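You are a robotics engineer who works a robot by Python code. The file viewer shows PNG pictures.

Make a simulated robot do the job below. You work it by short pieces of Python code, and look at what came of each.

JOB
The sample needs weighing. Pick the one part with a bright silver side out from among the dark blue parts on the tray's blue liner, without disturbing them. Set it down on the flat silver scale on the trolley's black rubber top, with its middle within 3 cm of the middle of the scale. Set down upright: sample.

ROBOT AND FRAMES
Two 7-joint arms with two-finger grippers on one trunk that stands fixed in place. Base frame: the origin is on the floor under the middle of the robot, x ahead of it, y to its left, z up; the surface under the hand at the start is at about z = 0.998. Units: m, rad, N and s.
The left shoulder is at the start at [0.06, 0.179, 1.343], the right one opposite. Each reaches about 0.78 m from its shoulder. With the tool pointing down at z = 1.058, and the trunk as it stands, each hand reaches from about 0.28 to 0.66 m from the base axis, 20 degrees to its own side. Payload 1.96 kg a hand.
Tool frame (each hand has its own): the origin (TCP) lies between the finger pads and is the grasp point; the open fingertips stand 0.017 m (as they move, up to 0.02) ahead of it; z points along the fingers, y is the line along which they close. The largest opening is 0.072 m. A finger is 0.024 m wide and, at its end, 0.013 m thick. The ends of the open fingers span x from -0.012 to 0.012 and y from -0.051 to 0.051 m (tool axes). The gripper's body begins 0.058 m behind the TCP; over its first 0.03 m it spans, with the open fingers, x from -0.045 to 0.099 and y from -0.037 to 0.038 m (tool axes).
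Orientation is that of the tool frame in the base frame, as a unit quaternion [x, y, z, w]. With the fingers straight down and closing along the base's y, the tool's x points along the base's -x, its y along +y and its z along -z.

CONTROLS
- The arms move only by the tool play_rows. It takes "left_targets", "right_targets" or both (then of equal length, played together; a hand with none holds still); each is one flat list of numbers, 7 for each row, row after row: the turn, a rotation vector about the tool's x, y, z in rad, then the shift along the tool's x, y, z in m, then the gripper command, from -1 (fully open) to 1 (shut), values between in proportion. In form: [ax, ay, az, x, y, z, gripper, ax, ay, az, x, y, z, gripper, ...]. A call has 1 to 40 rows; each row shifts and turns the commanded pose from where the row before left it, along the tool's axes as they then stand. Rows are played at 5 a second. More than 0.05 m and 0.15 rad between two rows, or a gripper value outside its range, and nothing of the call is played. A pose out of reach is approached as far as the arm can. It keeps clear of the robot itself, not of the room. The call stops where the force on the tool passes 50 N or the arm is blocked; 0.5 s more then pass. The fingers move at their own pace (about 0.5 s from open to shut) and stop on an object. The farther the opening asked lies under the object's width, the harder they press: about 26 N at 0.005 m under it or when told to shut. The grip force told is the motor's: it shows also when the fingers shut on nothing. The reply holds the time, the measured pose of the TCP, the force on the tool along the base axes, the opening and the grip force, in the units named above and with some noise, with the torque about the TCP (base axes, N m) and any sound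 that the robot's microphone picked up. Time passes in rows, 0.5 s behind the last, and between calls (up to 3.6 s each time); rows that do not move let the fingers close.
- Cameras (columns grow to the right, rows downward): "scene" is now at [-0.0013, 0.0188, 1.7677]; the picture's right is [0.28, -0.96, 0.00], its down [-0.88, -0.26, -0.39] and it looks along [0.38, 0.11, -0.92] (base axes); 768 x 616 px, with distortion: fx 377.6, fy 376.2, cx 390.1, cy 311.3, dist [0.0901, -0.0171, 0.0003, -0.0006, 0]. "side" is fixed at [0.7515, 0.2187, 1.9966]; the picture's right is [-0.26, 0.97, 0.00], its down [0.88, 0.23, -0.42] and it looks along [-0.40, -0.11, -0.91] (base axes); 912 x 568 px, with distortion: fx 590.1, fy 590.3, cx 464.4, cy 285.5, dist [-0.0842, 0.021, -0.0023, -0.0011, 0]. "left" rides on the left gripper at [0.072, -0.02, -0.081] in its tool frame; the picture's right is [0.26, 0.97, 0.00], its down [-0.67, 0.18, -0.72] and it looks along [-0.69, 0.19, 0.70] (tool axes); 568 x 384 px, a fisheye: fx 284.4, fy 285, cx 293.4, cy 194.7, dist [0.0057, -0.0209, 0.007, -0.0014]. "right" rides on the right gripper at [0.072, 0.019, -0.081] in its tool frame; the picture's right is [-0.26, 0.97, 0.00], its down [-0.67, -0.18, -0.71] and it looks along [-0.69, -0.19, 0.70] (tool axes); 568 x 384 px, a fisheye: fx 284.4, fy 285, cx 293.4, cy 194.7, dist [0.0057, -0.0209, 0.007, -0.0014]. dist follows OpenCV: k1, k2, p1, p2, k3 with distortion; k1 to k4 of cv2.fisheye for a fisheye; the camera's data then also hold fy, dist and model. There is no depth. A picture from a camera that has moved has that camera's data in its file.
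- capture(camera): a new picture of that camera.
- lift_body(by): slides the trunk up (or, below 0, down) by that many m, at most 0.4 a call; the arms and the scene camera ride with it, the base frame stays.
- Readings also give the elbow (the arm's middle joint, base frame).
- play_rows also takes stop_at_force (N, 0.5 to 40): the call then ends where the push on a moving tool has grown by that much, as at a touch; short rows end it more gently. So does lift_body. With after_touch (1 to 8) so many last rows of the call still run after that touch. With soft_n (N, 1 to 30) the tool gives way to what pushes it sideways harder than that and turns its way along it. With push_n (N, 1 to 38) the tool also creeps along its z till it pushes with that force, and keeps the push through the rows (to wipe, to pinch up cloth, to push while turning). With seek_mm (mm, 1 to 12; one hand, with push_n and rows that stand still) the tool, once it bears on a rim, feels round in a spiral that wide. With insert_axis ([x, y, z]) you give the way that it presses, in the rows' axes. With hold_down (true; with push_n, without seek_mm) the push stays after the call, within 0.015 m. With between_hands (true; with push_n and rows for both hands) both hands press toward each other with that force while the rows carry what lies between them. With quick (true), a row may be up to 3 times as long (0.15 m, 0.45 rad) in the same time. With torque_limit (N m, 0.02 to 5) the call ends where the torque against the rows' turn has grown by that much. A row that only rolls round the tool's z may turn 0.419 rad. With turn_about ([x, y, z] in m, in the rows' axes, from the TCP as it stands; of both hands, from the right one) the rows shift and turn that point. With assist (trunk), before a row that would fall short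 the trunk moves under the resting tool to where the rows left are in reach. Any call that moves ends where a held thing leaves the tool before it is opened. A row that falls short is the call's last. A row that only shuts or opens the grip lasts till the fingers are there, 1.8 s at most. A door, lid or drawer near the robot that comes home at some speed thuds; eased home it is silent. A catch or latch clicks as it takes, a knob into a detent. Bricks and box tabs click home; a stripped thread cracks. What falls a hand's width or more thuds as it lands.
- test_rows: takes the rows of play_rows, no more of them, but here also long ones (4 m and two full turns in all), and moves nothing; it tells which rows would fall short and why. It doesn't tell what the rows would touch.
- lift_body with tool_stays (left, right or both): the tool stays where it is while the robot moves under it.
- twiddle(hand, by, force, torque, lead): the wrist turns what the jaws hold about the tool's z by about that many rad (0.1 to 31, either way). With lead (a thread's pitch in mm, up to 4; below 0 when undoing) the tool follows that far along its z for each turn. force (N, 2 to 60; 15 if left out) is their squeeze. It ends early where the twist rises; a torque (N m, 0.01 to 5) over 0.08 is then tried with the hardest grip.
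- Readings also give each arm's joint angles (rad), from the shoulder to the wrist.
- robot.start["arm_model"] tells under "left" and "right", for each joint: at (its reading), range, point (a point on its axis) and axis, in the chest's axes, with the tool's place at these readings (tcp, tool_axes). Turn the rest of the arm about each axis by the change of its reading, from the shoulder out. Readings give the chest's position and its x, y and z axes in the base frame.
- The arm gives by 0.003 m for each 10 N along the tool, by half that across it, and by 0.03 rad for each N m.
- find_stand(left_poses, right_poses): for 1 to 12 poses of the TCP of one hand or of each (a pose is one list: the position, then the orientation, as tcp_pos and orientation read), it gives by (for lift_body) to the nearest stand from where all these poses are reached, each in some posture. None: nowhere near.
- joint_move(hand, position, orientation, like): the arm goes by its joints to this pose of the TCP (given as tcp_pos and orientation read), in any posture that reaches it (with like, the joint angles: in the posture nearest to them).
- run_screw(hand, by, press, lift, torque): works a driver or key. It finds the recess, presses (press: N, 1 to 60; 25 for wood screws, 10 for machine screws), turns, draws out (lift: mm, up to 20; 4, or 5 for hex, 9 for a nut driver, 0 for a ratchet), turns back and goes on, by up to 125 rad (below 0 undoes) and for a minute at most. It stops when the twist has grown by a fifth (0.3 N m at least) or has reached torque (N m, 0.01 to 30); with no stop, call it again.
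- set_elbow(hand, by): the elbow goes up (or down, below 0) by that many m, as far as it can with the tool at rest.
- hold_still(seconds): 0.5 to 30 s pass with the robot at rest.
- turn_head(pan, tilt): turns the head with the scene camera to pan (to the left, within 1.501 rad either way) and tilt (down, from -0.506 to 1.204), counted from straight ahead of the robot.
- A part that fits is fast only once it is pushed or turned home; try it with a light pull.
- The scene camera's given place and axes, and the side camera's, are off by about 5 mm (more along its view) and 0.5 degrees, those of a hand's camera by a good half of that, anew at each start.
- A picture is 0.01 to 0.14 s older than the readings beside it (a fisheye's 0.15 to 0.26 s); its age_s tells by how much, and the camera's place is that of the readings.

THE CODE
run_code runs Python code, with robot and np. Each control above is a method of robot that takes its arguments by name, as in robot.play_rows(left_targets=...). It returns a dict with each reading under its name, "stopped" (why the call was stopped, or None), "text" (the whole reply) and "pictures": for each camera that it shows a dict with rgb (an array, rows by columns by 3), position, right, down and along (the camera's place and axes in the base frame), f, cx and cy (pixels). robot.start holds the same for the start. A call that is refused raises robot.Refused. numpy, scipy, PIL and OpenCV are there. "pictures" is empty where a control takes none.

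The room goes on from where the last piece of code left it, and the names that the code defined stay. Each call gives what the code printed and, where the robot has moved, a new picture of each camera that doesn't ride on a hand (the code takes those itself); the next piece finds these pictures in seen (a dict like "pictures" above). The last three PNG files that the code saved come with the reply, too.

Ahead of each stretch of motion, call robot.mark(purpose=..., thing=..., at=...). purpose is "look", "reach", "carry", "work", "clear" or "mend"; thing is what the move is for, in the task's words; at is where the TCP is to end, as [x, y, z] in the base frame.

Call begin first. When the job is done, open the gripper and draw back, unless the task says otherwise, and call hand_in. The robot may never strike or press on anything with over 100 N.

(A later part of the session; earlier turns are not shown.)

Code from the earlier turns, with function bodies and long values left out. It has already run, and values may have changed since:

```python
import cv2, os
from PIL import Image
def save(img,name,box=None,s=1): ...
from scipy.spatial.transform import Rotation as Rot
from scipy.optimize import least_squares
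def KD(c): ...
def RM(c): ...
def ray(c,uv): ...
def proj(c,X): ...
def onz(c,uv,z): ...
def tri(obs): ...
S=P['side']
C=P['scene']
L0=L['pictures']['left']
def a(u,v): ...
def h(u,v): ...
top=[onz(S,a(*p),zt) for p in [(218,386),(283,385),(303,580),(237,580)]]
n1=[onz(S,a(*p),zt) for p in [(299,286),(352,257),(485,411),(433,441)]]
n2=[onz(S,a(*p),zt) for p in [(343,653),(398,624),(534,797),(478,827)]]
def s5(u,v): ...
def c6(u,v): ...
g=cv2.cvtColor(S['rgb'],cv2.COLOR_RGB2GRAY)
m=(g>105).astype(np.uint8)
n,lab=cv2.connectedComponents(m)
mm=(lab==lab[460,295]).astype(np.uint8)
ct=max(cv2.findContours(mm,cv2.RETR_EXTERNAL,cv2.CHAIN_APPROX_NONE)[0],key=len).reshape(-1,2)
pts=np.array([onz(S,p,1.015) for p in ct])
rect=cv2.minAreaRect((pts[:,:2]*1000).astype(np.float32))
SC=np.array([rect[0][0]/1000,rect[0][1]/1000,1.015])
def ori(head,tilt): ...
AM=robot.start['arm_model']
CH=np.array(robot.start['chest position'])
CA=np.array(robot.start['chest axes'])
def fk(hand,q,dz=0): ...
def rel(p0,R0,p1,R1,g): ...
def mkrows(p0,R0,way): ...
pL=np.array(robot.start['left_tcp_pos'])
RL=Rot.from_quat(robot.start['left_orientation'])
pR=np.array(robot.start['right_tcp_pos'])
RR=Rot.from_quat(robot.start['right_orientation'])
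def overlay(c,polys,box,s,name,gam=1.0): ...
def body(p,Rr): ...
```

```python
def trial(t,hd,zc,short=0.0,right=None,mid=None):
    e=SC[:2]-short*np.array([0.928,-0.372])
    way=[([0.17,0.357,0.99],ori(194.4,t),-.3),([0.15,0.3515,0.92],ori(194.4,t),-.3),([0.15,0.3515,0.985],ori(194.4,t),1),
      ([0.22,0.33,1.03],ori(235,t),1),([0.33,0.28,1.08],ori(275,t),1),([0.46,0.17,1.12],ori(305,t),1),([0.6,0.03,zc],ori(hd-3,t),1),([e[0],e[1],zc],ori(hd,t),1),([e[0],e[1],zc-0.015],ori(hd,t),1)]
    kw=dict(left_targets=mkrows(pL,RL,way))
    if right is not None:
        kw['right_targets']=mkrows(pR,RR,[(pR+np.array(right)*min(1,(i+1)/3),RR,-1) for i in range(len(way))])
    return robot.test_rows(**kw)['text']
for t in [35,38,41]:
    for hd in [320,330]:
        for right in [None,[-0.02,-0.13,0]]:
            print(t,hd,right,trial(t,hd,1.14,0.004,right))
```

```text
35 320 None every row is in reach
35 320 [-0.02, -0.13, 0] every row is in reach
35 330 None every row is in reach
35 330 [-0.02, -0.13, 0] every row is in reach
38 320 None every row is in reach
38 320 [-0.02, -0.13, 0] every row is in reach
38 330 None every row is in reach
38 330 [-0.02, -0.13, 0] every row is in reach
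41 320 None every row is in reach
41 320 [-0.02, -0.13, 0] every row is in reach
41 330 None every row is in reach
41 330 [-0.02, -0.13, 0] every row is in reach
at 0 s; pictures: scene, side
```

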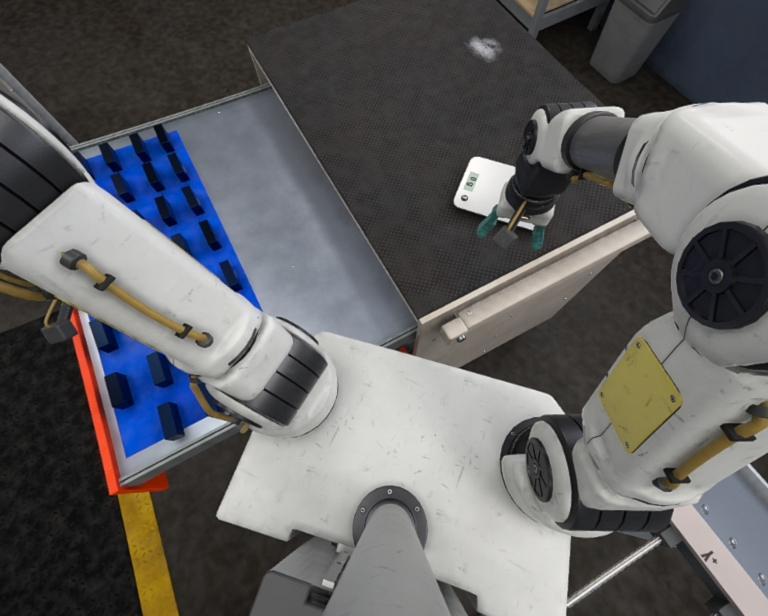

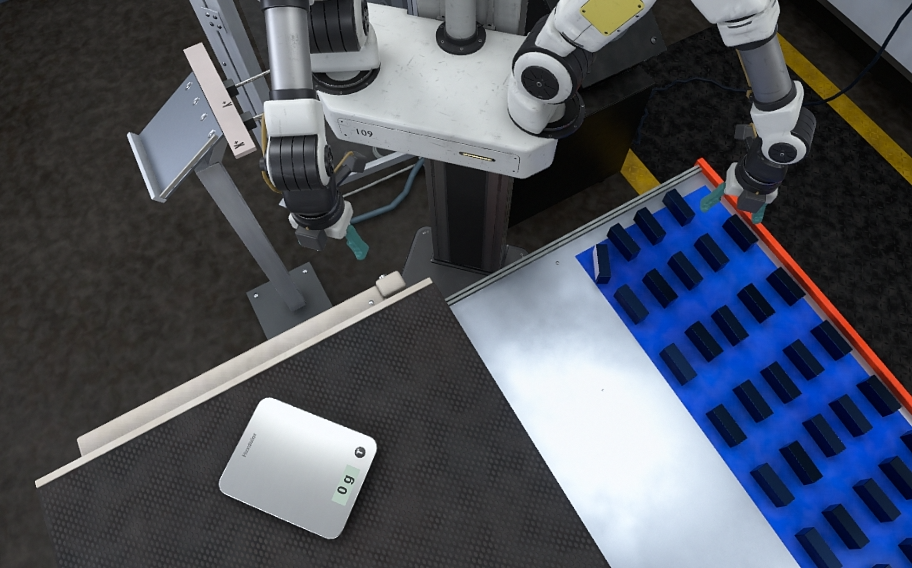

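```python
TILT=37
print(trial(TILT,328,1.14,0.0),'|',trial(TILT,328,1.14,-0.005))
def ease(n):
    s=np.arange(1,n+1)/n; return s*s*(3-2*s)
def line(p0,R0,p1,R1,n,g0,g1):
    rv=(R0.inv()*R1).as_rotvec()
    return [(np.array(p0)+(np.array(p1)-p0)*s,R0*Rot.from_rotvec(rv*s),g0+(g1-g0)*s) for s in ease(n)]
G=np.array([0.1495,0.351,0.92])
RG=ori(194.4,TILT)
pre=G+np.array([0.029,0.0075,0.07])
way=line(pL,RL,pre,RG,11,-1,-0.35)
rows=mkrows(pL,RL,way)
t=robot.test_rows(left_targets=rows)['text'];print(t)
if t.startswith('every'):
    robot.mark(purpose='reach',thing='sample',at=[float(x) for x in G])
    r=robot.play_rows(left_targets=rows);print(r['text'])
    L1=robot.capture(camera='left')['pictures']['left']
    overlay(L1,[(np.array(top),(255,0,0)),(np.array(n1),(0,255,0)),(np.array(n2),(0,255,0))],(0,0,568,384),2,'l.png',0.7)
```

```text
every row is in reach | every row is in reach
every row is in reach
clock: 3.4
left_tcp_pos: [0.1789, 0.3574, 0.9922]
left_orientation: [-0.121, 0.94, -0.041, -0.315]
left_ft_force: [-0.4, -0.3, 0.1]
left_torque: [0.0, 0.0, -0.01]
left_width: 0.0487
left_finger_force: 0.1
left_joint angles: [0.543, 1.044, -0.182, 2.039, -0.159, 0.667, -0.274]
left_elbow: [0.2718, 0.3106, 1.4487]
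right_tcp_pos: [0.396, -0.0688, 1.2486]
right_orientation: [0.001, 1.0, -0.001, -0.001]
right_ft_force: [0.5, 0.8, -0.6]
right_torque: [0.02, 0.0, -0.01]
right_width: 0.0722
right_finger_force: 0.1
right_joint angles: [-0.305, 0.182, 0.009, 2.046, -0.003, 0.915, 0.316]
right_elbow: [0.1364, -0.1522, 1.6019]
left joints allow a turn about the tool's z of: [3.316, -4.014]
trunk travel left (down, up): [-0.888, 0.102]
chest position: [0.002, 0.0001, 1.3414]
chest axes: [[1.0, 0.0, -0.0014], [0.0, 1.0, -0.001], [0.0014, 0.001, 1.0]]
head pan, tilt: [0.281, 1.166]
at 3 s; pictures: scene, side, l.png
```

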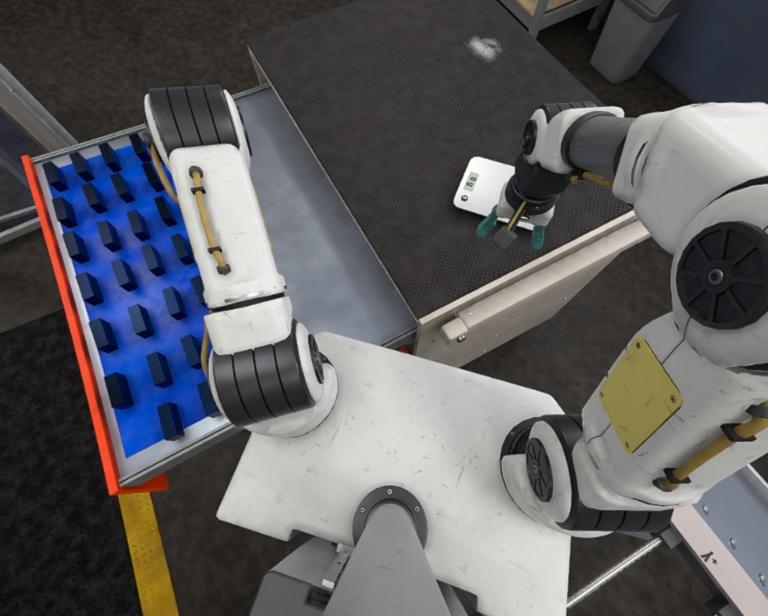

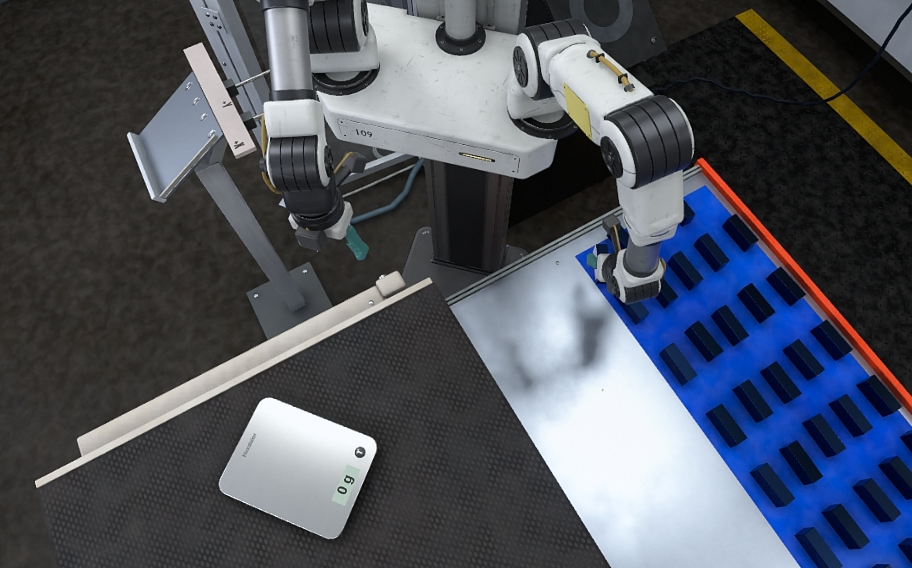

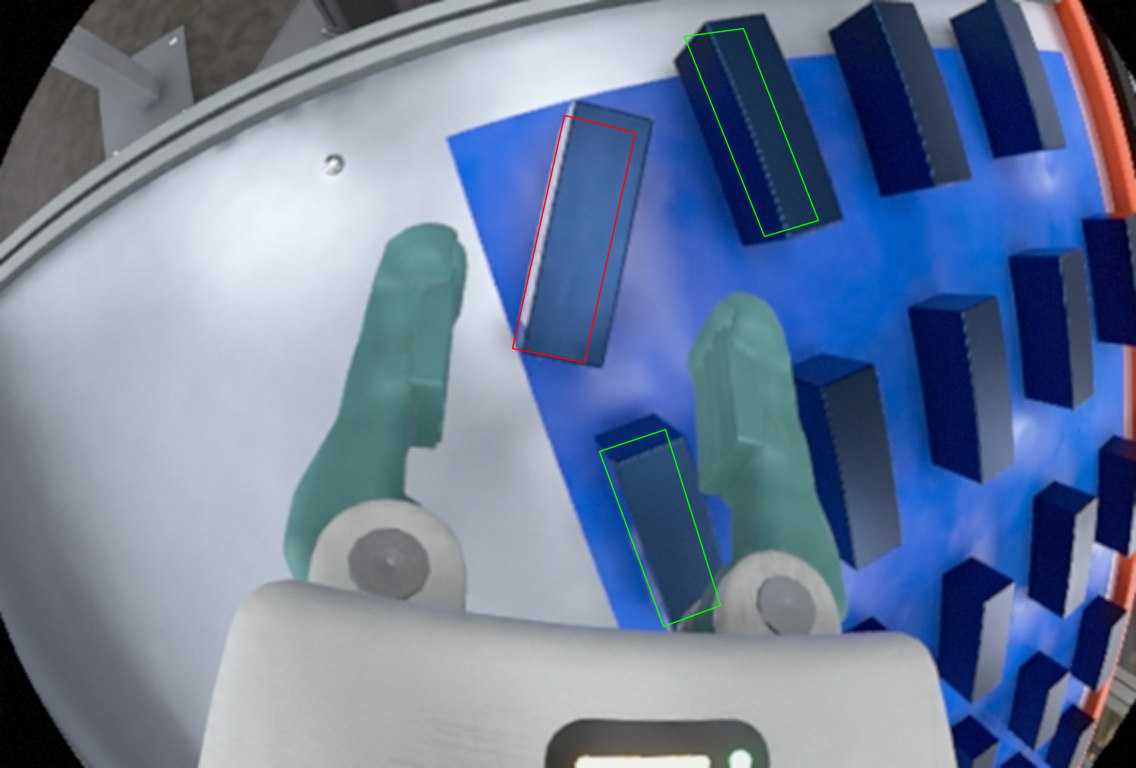

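```python
overlay(L1,[],(210,35,370,235),5,'a.png',0.7)
print({k:v for k,v in L1.items() if k!='rgb'})
def c5(u,v): return (100+(u+.5)/5-.5,(v+.5)/5-.5)
for nm,o in [('liner',[(S,a(91,459)),(L0,c5(117,44)),(L1,h(447,137))]),
 ('farR',[(S,a(237,580)),(L0,c5(225,280)),(L1,h(523,356))]),
 ('farL',[(S,a(303,580)),(L0,c5(305,265)),(L1,h(602,367))]),
 ('screw',[(S,(557.3,262.6)),(L0,c5(18,126)),(L1,h(334,164))]),
 ('n2',[(S,a(343,653)),(L0,c5(363,362)),(L1,h(615,462))]),
 ('n2b',[(S,a(398,624)),(L0,c5(430,311)),(L1,h(683,435))]),
 ]:
    print(nm,tri(o),'\n   L0L1',tri(o[1:]),'\n   SL1',tri([o[0],o[2]]))
print('n2 bottom',tri([(L0,c5(469,268)),(L1,h(654,414))]))
print(tri([(S,a(218,386)),(L1,h(577,100))]),tri([(S,a(283,385)),(L1,h(653,120))]))
```

```text
{'position': array([0.1761, 0.3384, 1.0993]), 'right': array([-0.4447,  0.8815,  0.1585]), 'down': array([0.8921, 0.4202, 0.166 ]), 'along': array([ 0.0798,  0.2152, -0.9733]), 'f': 284.4, 'cx': 293.4, 'cy': 194.7, 'fy': 285.0, 'dist': array([ 0.0057, -0.0209,  0.007 , -0.0014]), 'model': 'fisheye', 'age_s': 0.189}
liner (array([0.1338, 0.2949, 0.8927]), [0.003264932902761704, 0.002676856893451127, 0.0018803558804541046]) 
   L0L1 (array([0.1326, 0.296 , 0.8981]), [0.000964762920863935, 0.0009647629208638784]) 
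   SL1 (array([0.1317, 0.2955, 0.8853]), [0.0017765234084858395, 0.0017765234084859234])
farR (array([0.1883, 0.3504, 0.9296]), [0.0016191256474900031, 0.0033535502656744467, 0.003355458306240999]) 
   L0L1 (array([0.1863, 0.3517, 0.9358]), [0.002685035522398964, 0.002685035522398902]) 
   SL1 (array([0.1891, 0.3518, 0.928 ]), [0.0019672443447725702, 0.0019672443447724592])
farL (array([0.1818, 0.3727, 0.93  ]), [0.0026543927370308844, 0.0032141528663284743, 0.003993464259110119]) 
   L0L1 (array([0.1794, 0.3739, 0.9373]), [0.0023459913008185146, 0.002345991300818536]) 
   SL1 (array([0.1822, 0.3745, 0.9272]), [0.0028791371084159667, 0.00287913710841595])
screw (array([0.1589, 0.2613, 0.8923]), [0.0032608803951618814, 0.002710293166109083, 0.000681465252320267]) 
   L0L1 (array([0.1577, 0.2608, 0.894 ]), [0.0010823342846117562, 0.0010823342846116978]) 
   SL1 (array([0.1594, 0.2622, 0.891 ]), [0.0019123406257162089, 0.001912340625716191])
n2 (array([0.206 , 0.3898, 0.9313]), [0.0024802813126466334, 0.003080997161285386, 0.003870335538914948]) 
   L0L1 (array([0.2032, 0.3906, 0.938 ]), [0.0023532483749381045, 0.0023532483749380863]) 
   SL1 (array([0.2072, 0.3911, 0.9311]), [0.002826183804143975, 0.002826183804144204])
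n2b (array([0.1899, 0.4063, 0.9308]), [0.0028955964499983865, 0.0028943910356479976, 0.00384116963641488]) 
   L0L1 (array([0.1874, 0.4067, 0.9371]), [0.0020574245088757657, 0.0020574245088758004]) 
   SL1 (array([0.1908, 0.4076, 0.9302]), [0.003045046739368183, 0.0030450467393680946])
n2 bottom (array([0.1874, 0.4065, 0.9045]), [0.002384728430635235, 0.0023847284306352983])
(array([0.1021, 0.3328, 0.9035]), [0.0013139186804431184, 0.001313918680443057]) (array([0.0877, 0.3593, 0.8886]), [0.0013146379102898754, 0.0013146379102898693])
at 3 s; pictures: a.png
```

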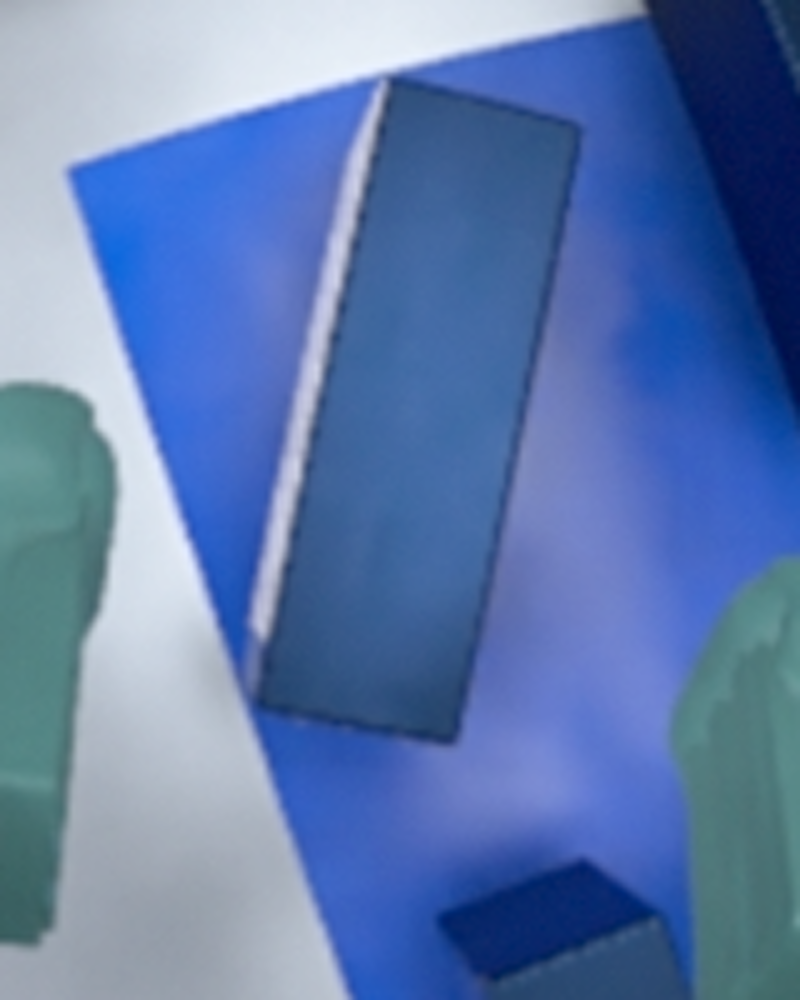

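```python
from scipy.ndimage import map_coordinates, gaussian_filter
from scipy.spatial import ConvexHull
C1=seen['scene'];S1=seen['side']
cen_px=[a(260,483),a(392,349),a(548,252),a(725,141),a(438,725),a(609,628),a(760,521),a(922,412),(741.5,229),(678.5,361),(705,338),(732,321),(757.5,300),(787,283),(728,422),(755,398),(782,380),(805,356),(833,338)]
parts0=np.array([list(onz(S,p,0.93)[:2])+[np.radians(14.4 if i==0 else 46.5)] for i,p in enumerate(cen_px)])
cams0=dict(S=S,L0=L0,L1=L1,C=C1)
def adj(c,d,extra=None):
    M=RM(c);c2=dict(c)
    c2['position']=c['position']+M.T@d[:3]+(0 if extra is None else extra[:3])
    M2=Rot.from_rotvec(d[3:]+(0 if extra is None else extra[3:])).as_matrix()@M
    c2['right'],c2['down'],c2['along']=M2
    return c2
def unpack(x):
    cams=dict(S=adj(S,x[4:10]),C=adj(C1,x[10:16]),L0=adj(L0,x[16:22],x[22:28]),L1=adj(L1,x[16:22],x[28:34]))
    return x[:4],cams,x[34:].reshape(-1,3)
SG=np.array([[i,j,k] for i in(-.5,.5) for j in (-.5,.5) for k in (0,1)])
def boxv(dim,p):
    return Rot.from_euler('z',p[2]).apply(SG*dim[:3])+[p[0],p[1],dim[3]]
x0=np.r_[0.074,0.023,0.036,0.896,np.zeros(30),parts0.ravel()]
def show(x,k,name,box,s):
    dim,cams,parts=unpack(x);pl=[]
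    for p in parts:
        V=boxv(dim,p);uv=proj(cams[k],V);pl.append((V[ConvexHull(uv).vertices],(255,60,0)))
    overlay(cams[k],pl,box,s,name,0.7)
show(x0,'L0','a.png',(0,0,568,384),2);show(x0,'L1','b.png',(0,0,568,384),2);show(x0,'C','c.png',(20,180,260,480),3)
print(parts0)
```

```text
[[ 0.152   0.3512  0.2513]
 [ 0.0884  0.3875  0.8116]
 [ 0.035   0.4356  0.8116]
 [-0.0282  0.4924  0.8116]
 [ 0.2254  0.4232  0.8116]
 [ 0.1754  0.4744  0.8116]
 [ 0.1218  0.5202  0.8116]
 [ 0.0645  0.5716  0.8116]
 [ 0.0015  0.6276  0.8116]
 [ 0.3277  0.5274  0.8116]
 [ 0.268   0.5729  0.8116]
 [ 0.2187  0.6225  0.8116]
 [ 0.1596  0.6704  0.8116]
 [ 0.1052  0.7292  0.8116]
 [ 0.4218  0.6318  0.8116]
 [ 0.3639  0.6784  0.8116]
 [ 0.3158  0.7277  0.8116]
 [ 0.2556  0.7707  0.8116]
 [ 0.2034  0.8261  0.8116]]
at 3 s; pictures: a.png, b.png, c.png
```

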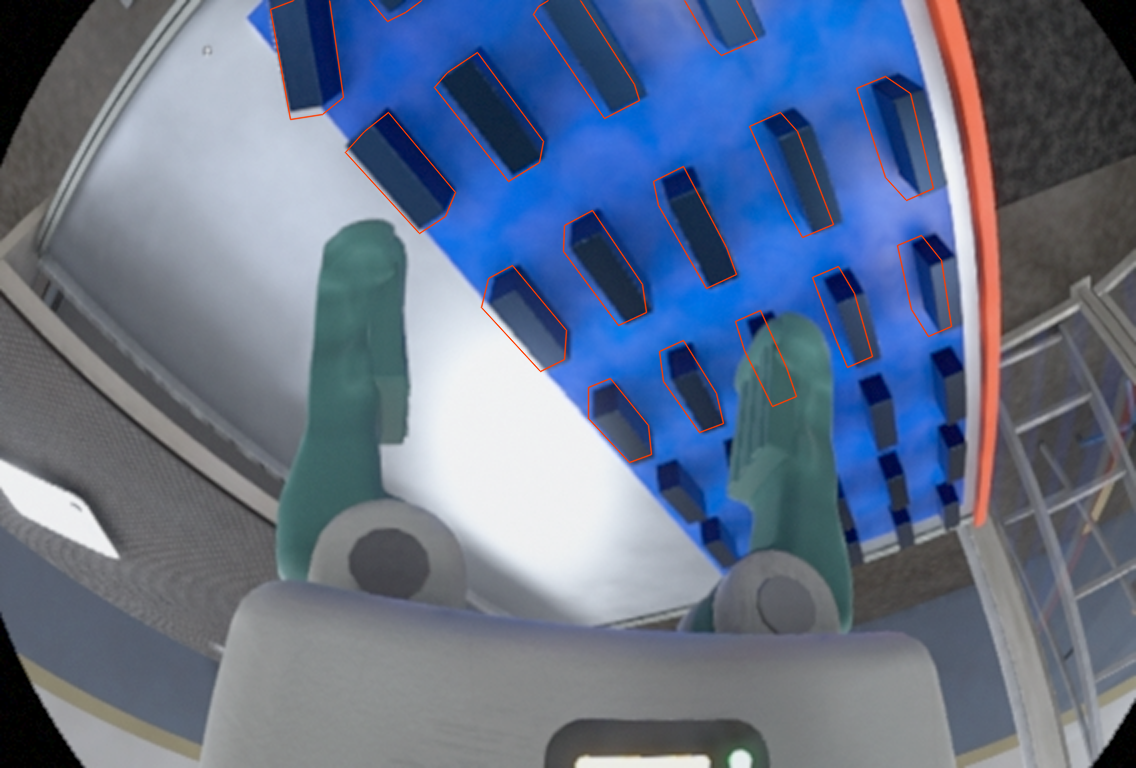

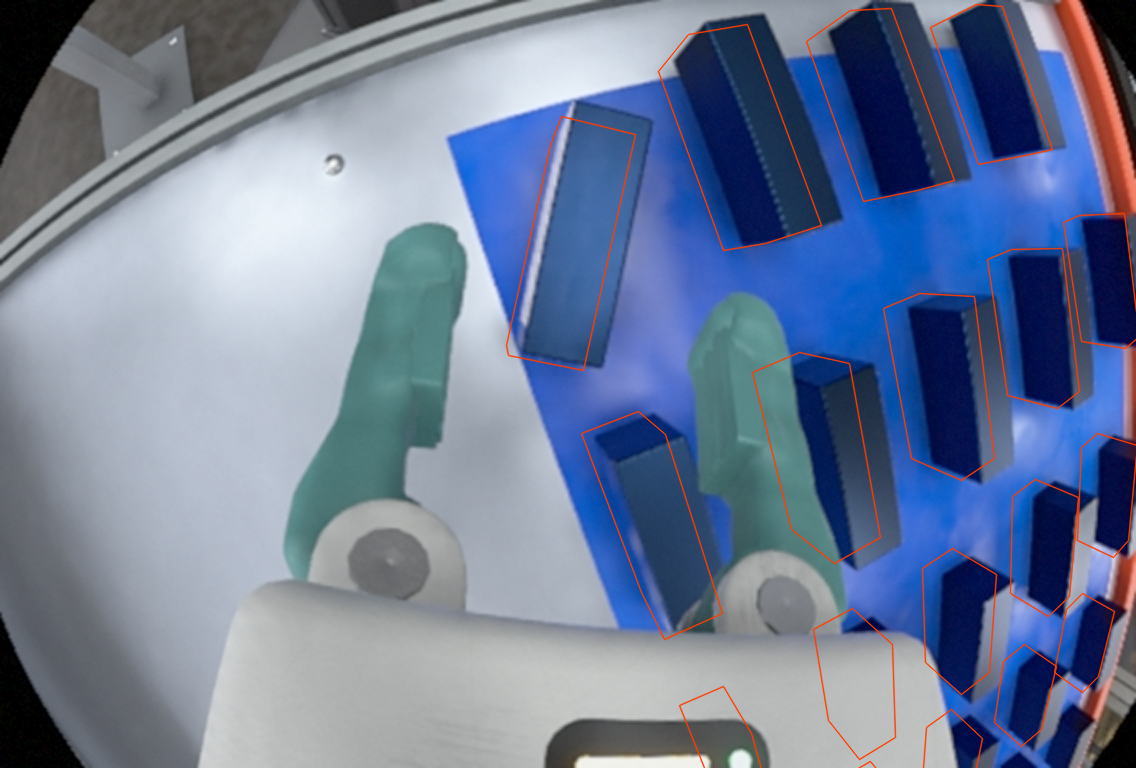

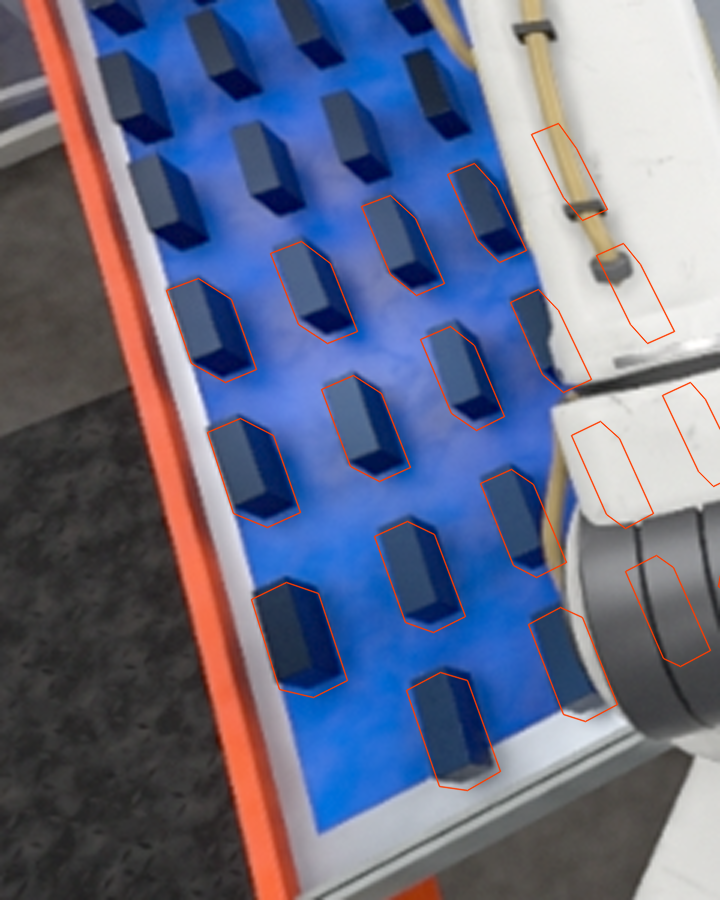

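```python
vis=dict(S=list(range(19)),L0=[0,4,5,6,7,9,10,11,12,13,14,15,17,18],L1=[0,1,2,3,4,6,7,11,12],C=[3,7,8,11,12,13,16,17,18])
IM={k:gaussian_filter(c['rgb'][:,:,2].astype(float),0.6) for k,c in cams0.items()}
def assoc(x,rng):
    dim,cams,parts=unpack(x);obs={}
    for k,c in cams.items():
        o=[];H,W=IM[k].shape
        for i in vis[k]:
            V=boxv(dim,parts[i]);uv=proj(c,V);hv=ConvexHull(uv).vertices;cc=uv.mean(0)
            for e0,e1 in zip(hv,np.roll(hv,-1)):
                ln=np.linalg.norm(uv[e0]-uv[e1])
                if ln<5: continue
                if i==0 and SG[e0][1]<0 and SG[e1][1]<0: continue
                for s in np.linspace(.2,.8,int(np.clip(ln/5,2,7))):
                    X=V[e0]*(1-s)+V[e1]*s
                    p,p2=proj(c,[X,X+(V[e1]-V[e0])*.01]);tg=(p2-p)/np.linalg.norm(p2-p);nr=np.array([tg[1],-tg[0]])
                    if nr@(p-cc)<0:nr=-nr
                    if not(4<p[0]<W-4 and 4<p[1]<H-4):continue
                    ts=np.arange(-rng[k],rng[k]+.01,.25);q=p+ts[:,None]*nr
                    v=map_coordinates(IM[k],[q[:,1],q[:,0]],order=3,mode='nearest',prefilter=False);gd=np.gradient(v);j=gd.argmax()
                    if j in(0,len(ts)-1) or gd[j]<2: continue
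                    o.append((i,*(SG[e0]*(1-s)+SG[e1]*s),*q[j],*nr))
        obs[k]=np.array(o)
    return obs
pri=np.r_[[.004,.004,.007,.008,.008,.008]*2,[.0025,.0025,.003,.004,.004,.004],[.001,.001,.001,.003,.003,.003]*2]
def res(x,obs):
    dim,cams,parts=unpack(x);out=[x[4:34]/pri]
    for k,o in obs.items():
        p=parts[o[:,0].astype(int)];l=o[:,1:4]*dim[:3];cs,sn=np.cos(p[:,2]),np.sin(p[:,2])
        X=np.c_[p[:,0]+cs*l[:,0]-sn*l[:,1],p[:,1]+sn*l[:,0]+cs*l[:,1],dim[3]+l[:,2]]
        e=((proj(cams[k],X)-o[:,4:6])*o[:,6:8]).sum(1)
        e=(e-np.clip(np.median(e),-.4,.4))/0.6
        out.append(np.sign(e)*np.sqrt(np.log1p(e*e)))
    return np.concatenate(out)
x=x0.copy();x[3]=0.9
for rng in [dict(S=3,C=3,L0=7,L1=10)]*2+[dict(S=2,C=2,L0=3,L1=4)]*2+[dict(S=1.5,C=1.5,L0=2,L1=2)]:
    obs=assoc(x,rng);sol=least_squares(res,x,args=(obs,),x_scale=0.002,max_nfev=30);x=sol.x
    print(x[:4],x[34:37],np.sqrt(np.mean(sol.fun**2)),len(sol.fun))
print(x[4:34].reshape(-1,6))
cov=np.linalg.inv(sol.jac.T@sol.jac);print(np.sqrt(np.diag(cov))[[0,1,2,3,34,35,36]],np.degrees(x[36]))
XB=x.copy()
show(x,'L0','a.png',(0,0,568,384),2);show(x,'L1','b.png',(0,0,568,384),2);show(x,'S','c.png',(560,170,860,450),3)
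```

```text
[0.0746 0.0233 0.035  0.9024] [0.1487 0.3551 0.2614] 0.6014906918918518 1112
[0.0746 0.0233 0.035  0.9027] [0.1486 0.355  0.2627] 0.5189163473545232 1129
[0.0746 0.0234 0.035  0.9024] [0.1487 0.3549 0.2609] 0.3927972220506047 1106
[0.0746 0.0234 0.0349 0.9026] [0.1487 0.3549 0.2623] 0.3870161901083153 1107
[0.0746 0.0235 0.0349 0.9026] [0.1487 0.3548 0.2621] 0.3289886928357888 1094
[[ 0.0034 -0.0017  0.004  -0.0029 -0.002  -0.0012]
 [ 0.003  -0.0001 -0.0041  0.0026  0.006   0.0028]
 [ 0.      0.0011  0.0046 -0.0026 -0.0004 -0.0008]
 [ 0.0006  0.0003  0.0004  0.0019  0.0003  0.0009]
 [-0.0004 -0.0002 -0.0004 -0.0034 -0.0005 -0.0013]]
[0.0003 0.0002 0.0002 0.002  0.0015 0.0015 0.008 ] 15.017835687520607
at 3 s; pictures: a.png, b.png, c.png
```

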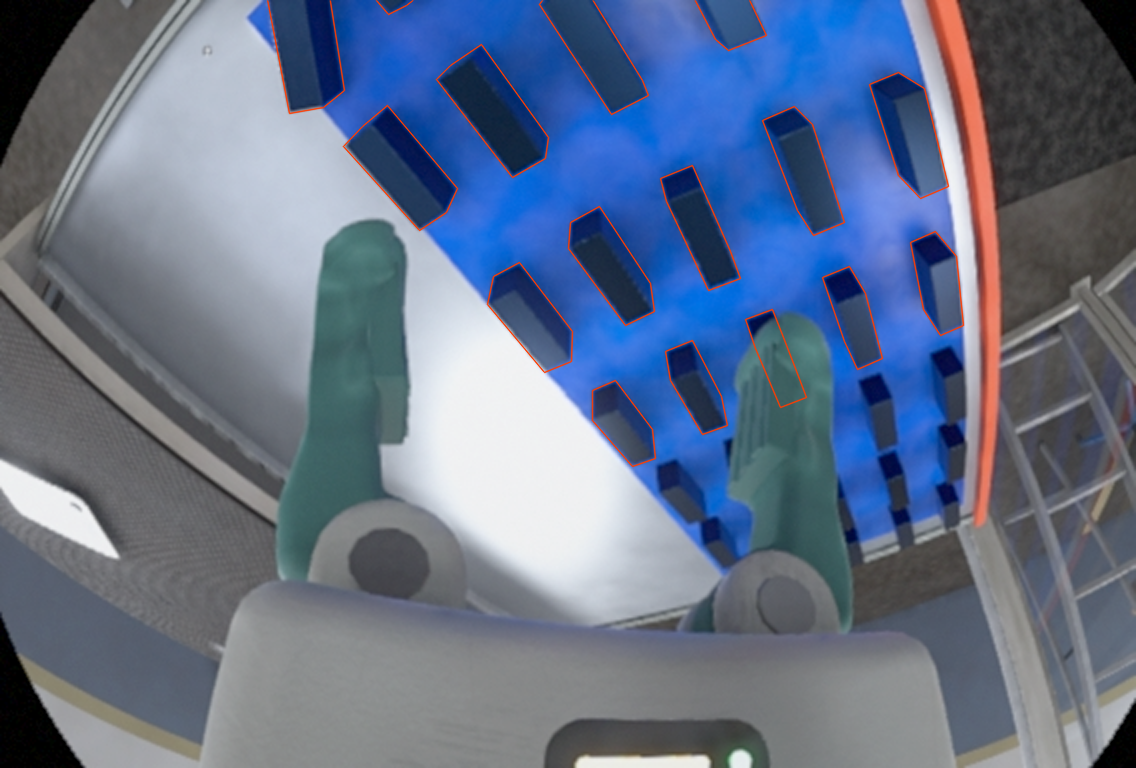

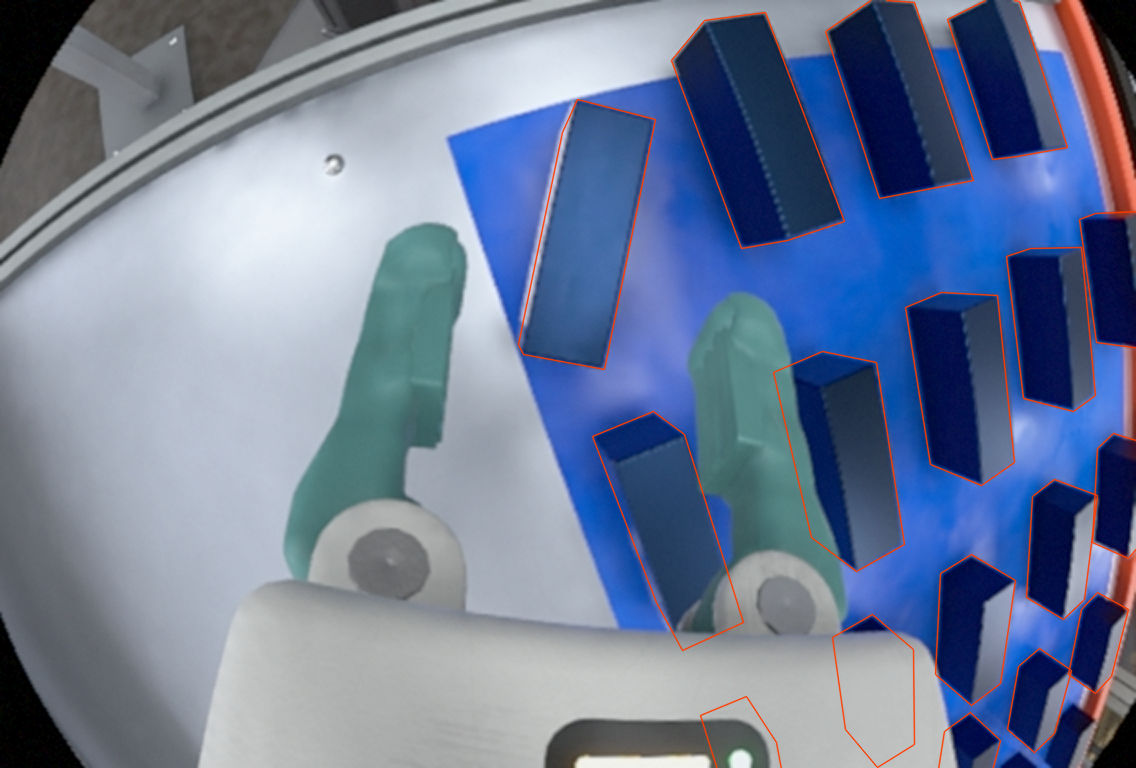

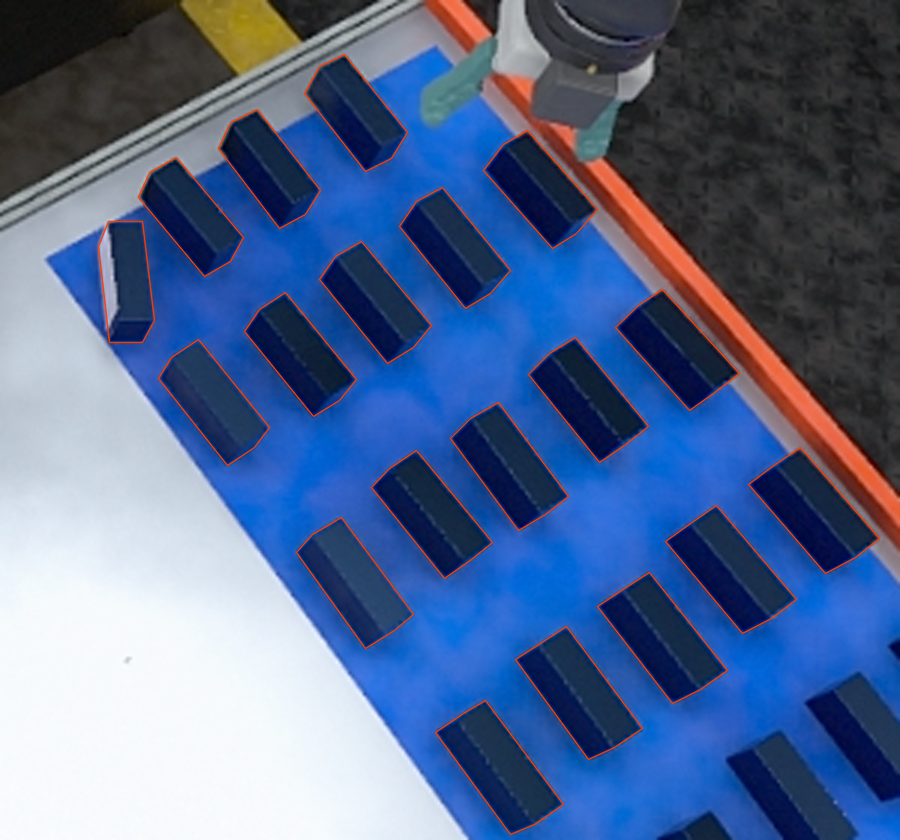

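```python
pc=np.array([0.1787,0.3577,0.9922]);Rc=RG
G=np.array([0.1487,0.3546,0.9272]);RG=ori(195,TILT)
robot.mark(purpose='reach',thing='sample',at=[float(v) for v in G])
r=robot.play_rows(left_targets=mkrows(pc,Rc,line(pc,Rc,G,RG,7,-.35,-.35)),stop_at_force=6);print(r['text'],r['stopped'])
pc,Rc=G.copy(),RG
L2=robot.capture(camera='left')['pictures']['left']
dim,cams,parts=unpack(XB)
def hull(c,V): return V[ConvexHull(proj(c,V)).vertices]
L2a=adj(L2,XB[16:22])
overlay(L2a,[(hull(L2a,boxv(dim,parts[i])),(255,60,0)) for i in [0,1,4,5]]+[([r['left_tcp_pos']],(255,255,0))],(0,0,568,384),2,'l.png',0.7)
```

```text
clock: 6.8
left_tcp_pos: [0.1475, 0.3541, 0.9274]
left_orientation: [-0.124, 0.941, -0.042, -0.313]
left_ft_force: [0.2, 0.5, 0.0]
left_torque: [-0.04, 0.03, 0.01]
left_width: 0.0487
left_finger_force: 0.0
left_joint angles: [0.588, 1.276, -0.182, 1.946, -0.159, 0.518, -0.269]
left_elbow: [0.2801, 0.3302, 1.388]
right_tcp_pos: [0.3961, -0.0687, 1.2487]
right_orientation: [0.001, 1.0, -0.001, -0.001]
right_ft_force: [1.0, 0.5, 1.0]
right_torque: [0.01, -0.01, 0.02]
right_width: 0.0722
right_finger_force: 0.1
right_joint angles: [-0.305, 0.182, 0.009, 2.046, -0.003, 0.915, 0.316]
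right_elbow: [0.1364, -0.1522, 1.6019]
left joints allow a turn about the tool's z of: [3.316, -4.189]
trunk travel left (down, up): [-0.888, 0.102]
chest position: [0.0019, 0.0002, 1.3414]
chest axes: [[1.0, 0.0, -0.0014], [0.0, 1.0, -0.001], [0.0014, 0.001, 1.0]]
head pan, tilt: [0.281, 1.166] None
at 7 s; pictures: scene, side, l.png
```

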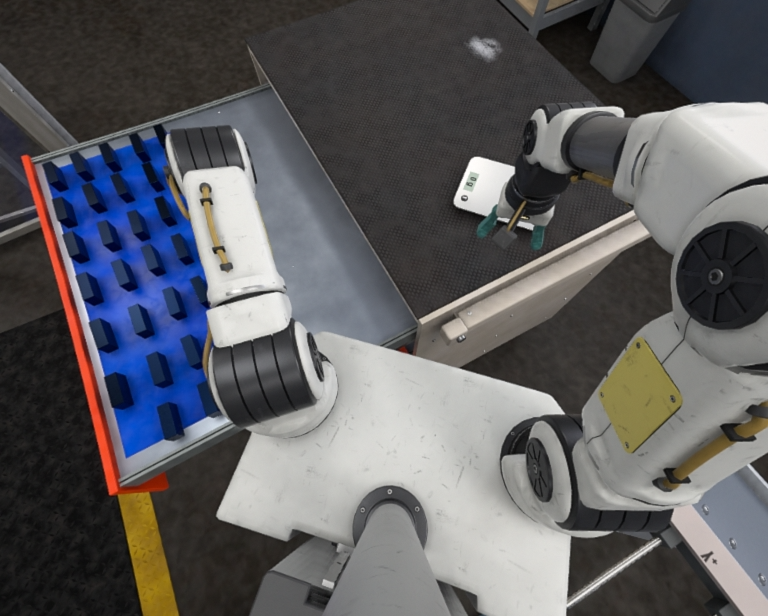

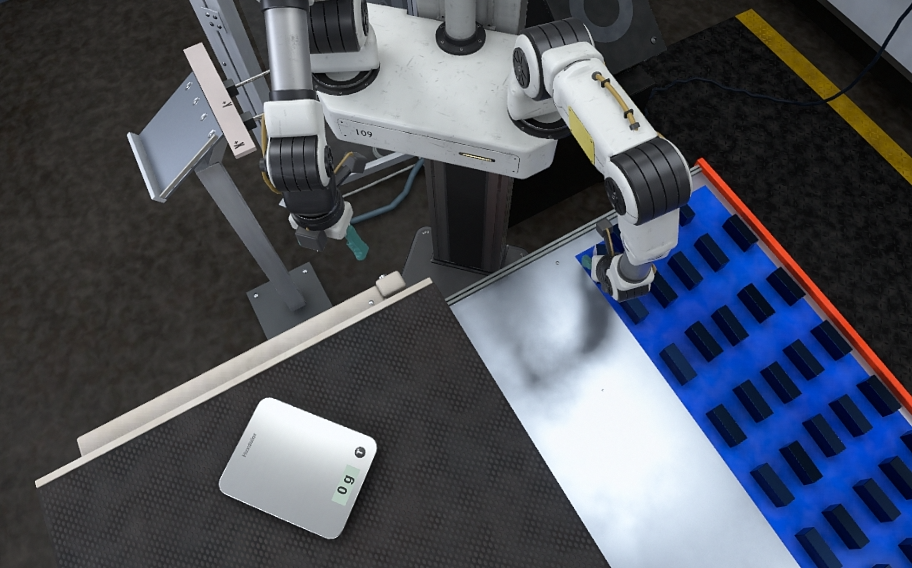

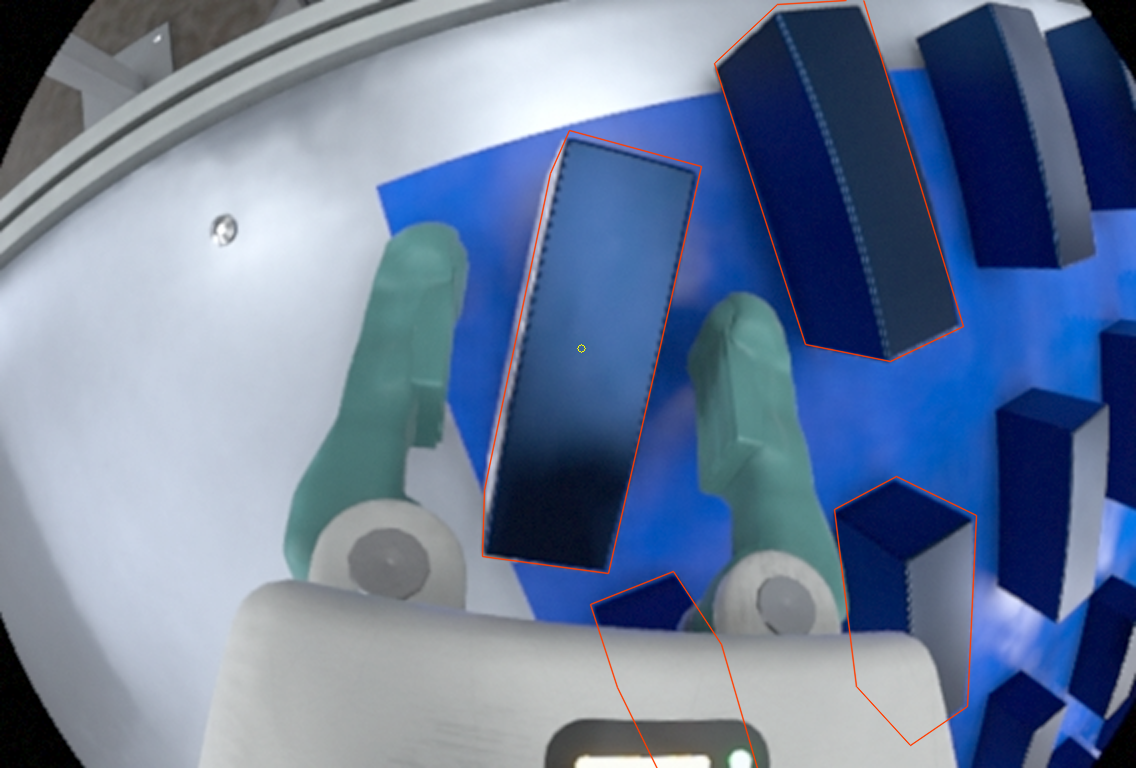

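```python
r=robot.play_rows(left_targets=[0,0,0,0,0,0,1.0]);print(r['left_width'],r['left_finger_force'],r['left_ft_force'],r['left_tcp_pos'],r['stopped'])
rg=r
L3=robot.capture(camera='left')['pictures']['left']
if 0.017<r['left_width']<0.028 and r['left_finger_force']>10:
    up=G+[0,0,0.058]
    robot.mark(purpose='carry',thing='sample',at=[0.696,-0.075,1.042])
    r=robot.play_rows(left_targets=mkrows(pc,Rc,line(pc,Rc,up,RG,5,1,1)));print(r['text'],r['stopped'])
    pc=up
    L4=robot.capture(camera='left')['pictures']['left']
    overlay(L4,[],(0,0,568,384),2,'l4.png',0.7)
overlay(L3,[],(0,0,568,384),2,'l3.png',0.7)
```

```text
0.024 26.4 [0.1, -1.0, -0.2] [0.1478, 0.3543, 0.9274] None
clock: 8.9
left_tcp_pos: [0.1483, 0.3547, 0.9853]
left_orientation: [-0.124, 0.941, -0.042, -0.314]
left_ft_force: [-0.2, -0.4, -1.5]
left_torque: [-0.02, -0.01, 0.01]
left_width: 0.024
left_finger_force: 26.5
left_joint angles: [0.574, 1.063, -0.206, 2.105, -0.171, 0.574, -0.295]
left_elbow: [0.2658, 0.3206, 1.4459]
right_tcp_pos: [0.3961, -0.0688, 1.2486]
right_orientation: [0.001, 1.0, -0.001, -0.001]
right_ft_force: [0.3, -0.9, -0.5]
right_torque: [-0.01, 0.0, -0.02]
right_width: 0.0722
right_finger_force: 0.1
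right_joint angles: [-0.305, 0.182, 0.009, 2.044, -0.003, 0.916, 0.316]
right_elbow: [0.1364, -0.1522, 1.6019]
left joints allow a turn about the tool's z of: [3.316, -4.189]
trunk travel left (down, up): [-0.888, 0.102]
chest position: [0.0019, 0.0002, 1.3413]
chest axes: [[1.0, 0.0, -0.0014], [0.0, 1.0, -0.001], [0.0014, 0.001, 1.0]]
head pan, tilt: [0.281, 1.166] None
at 9 s; pictures: scene, side, l4.png, l3.png
```

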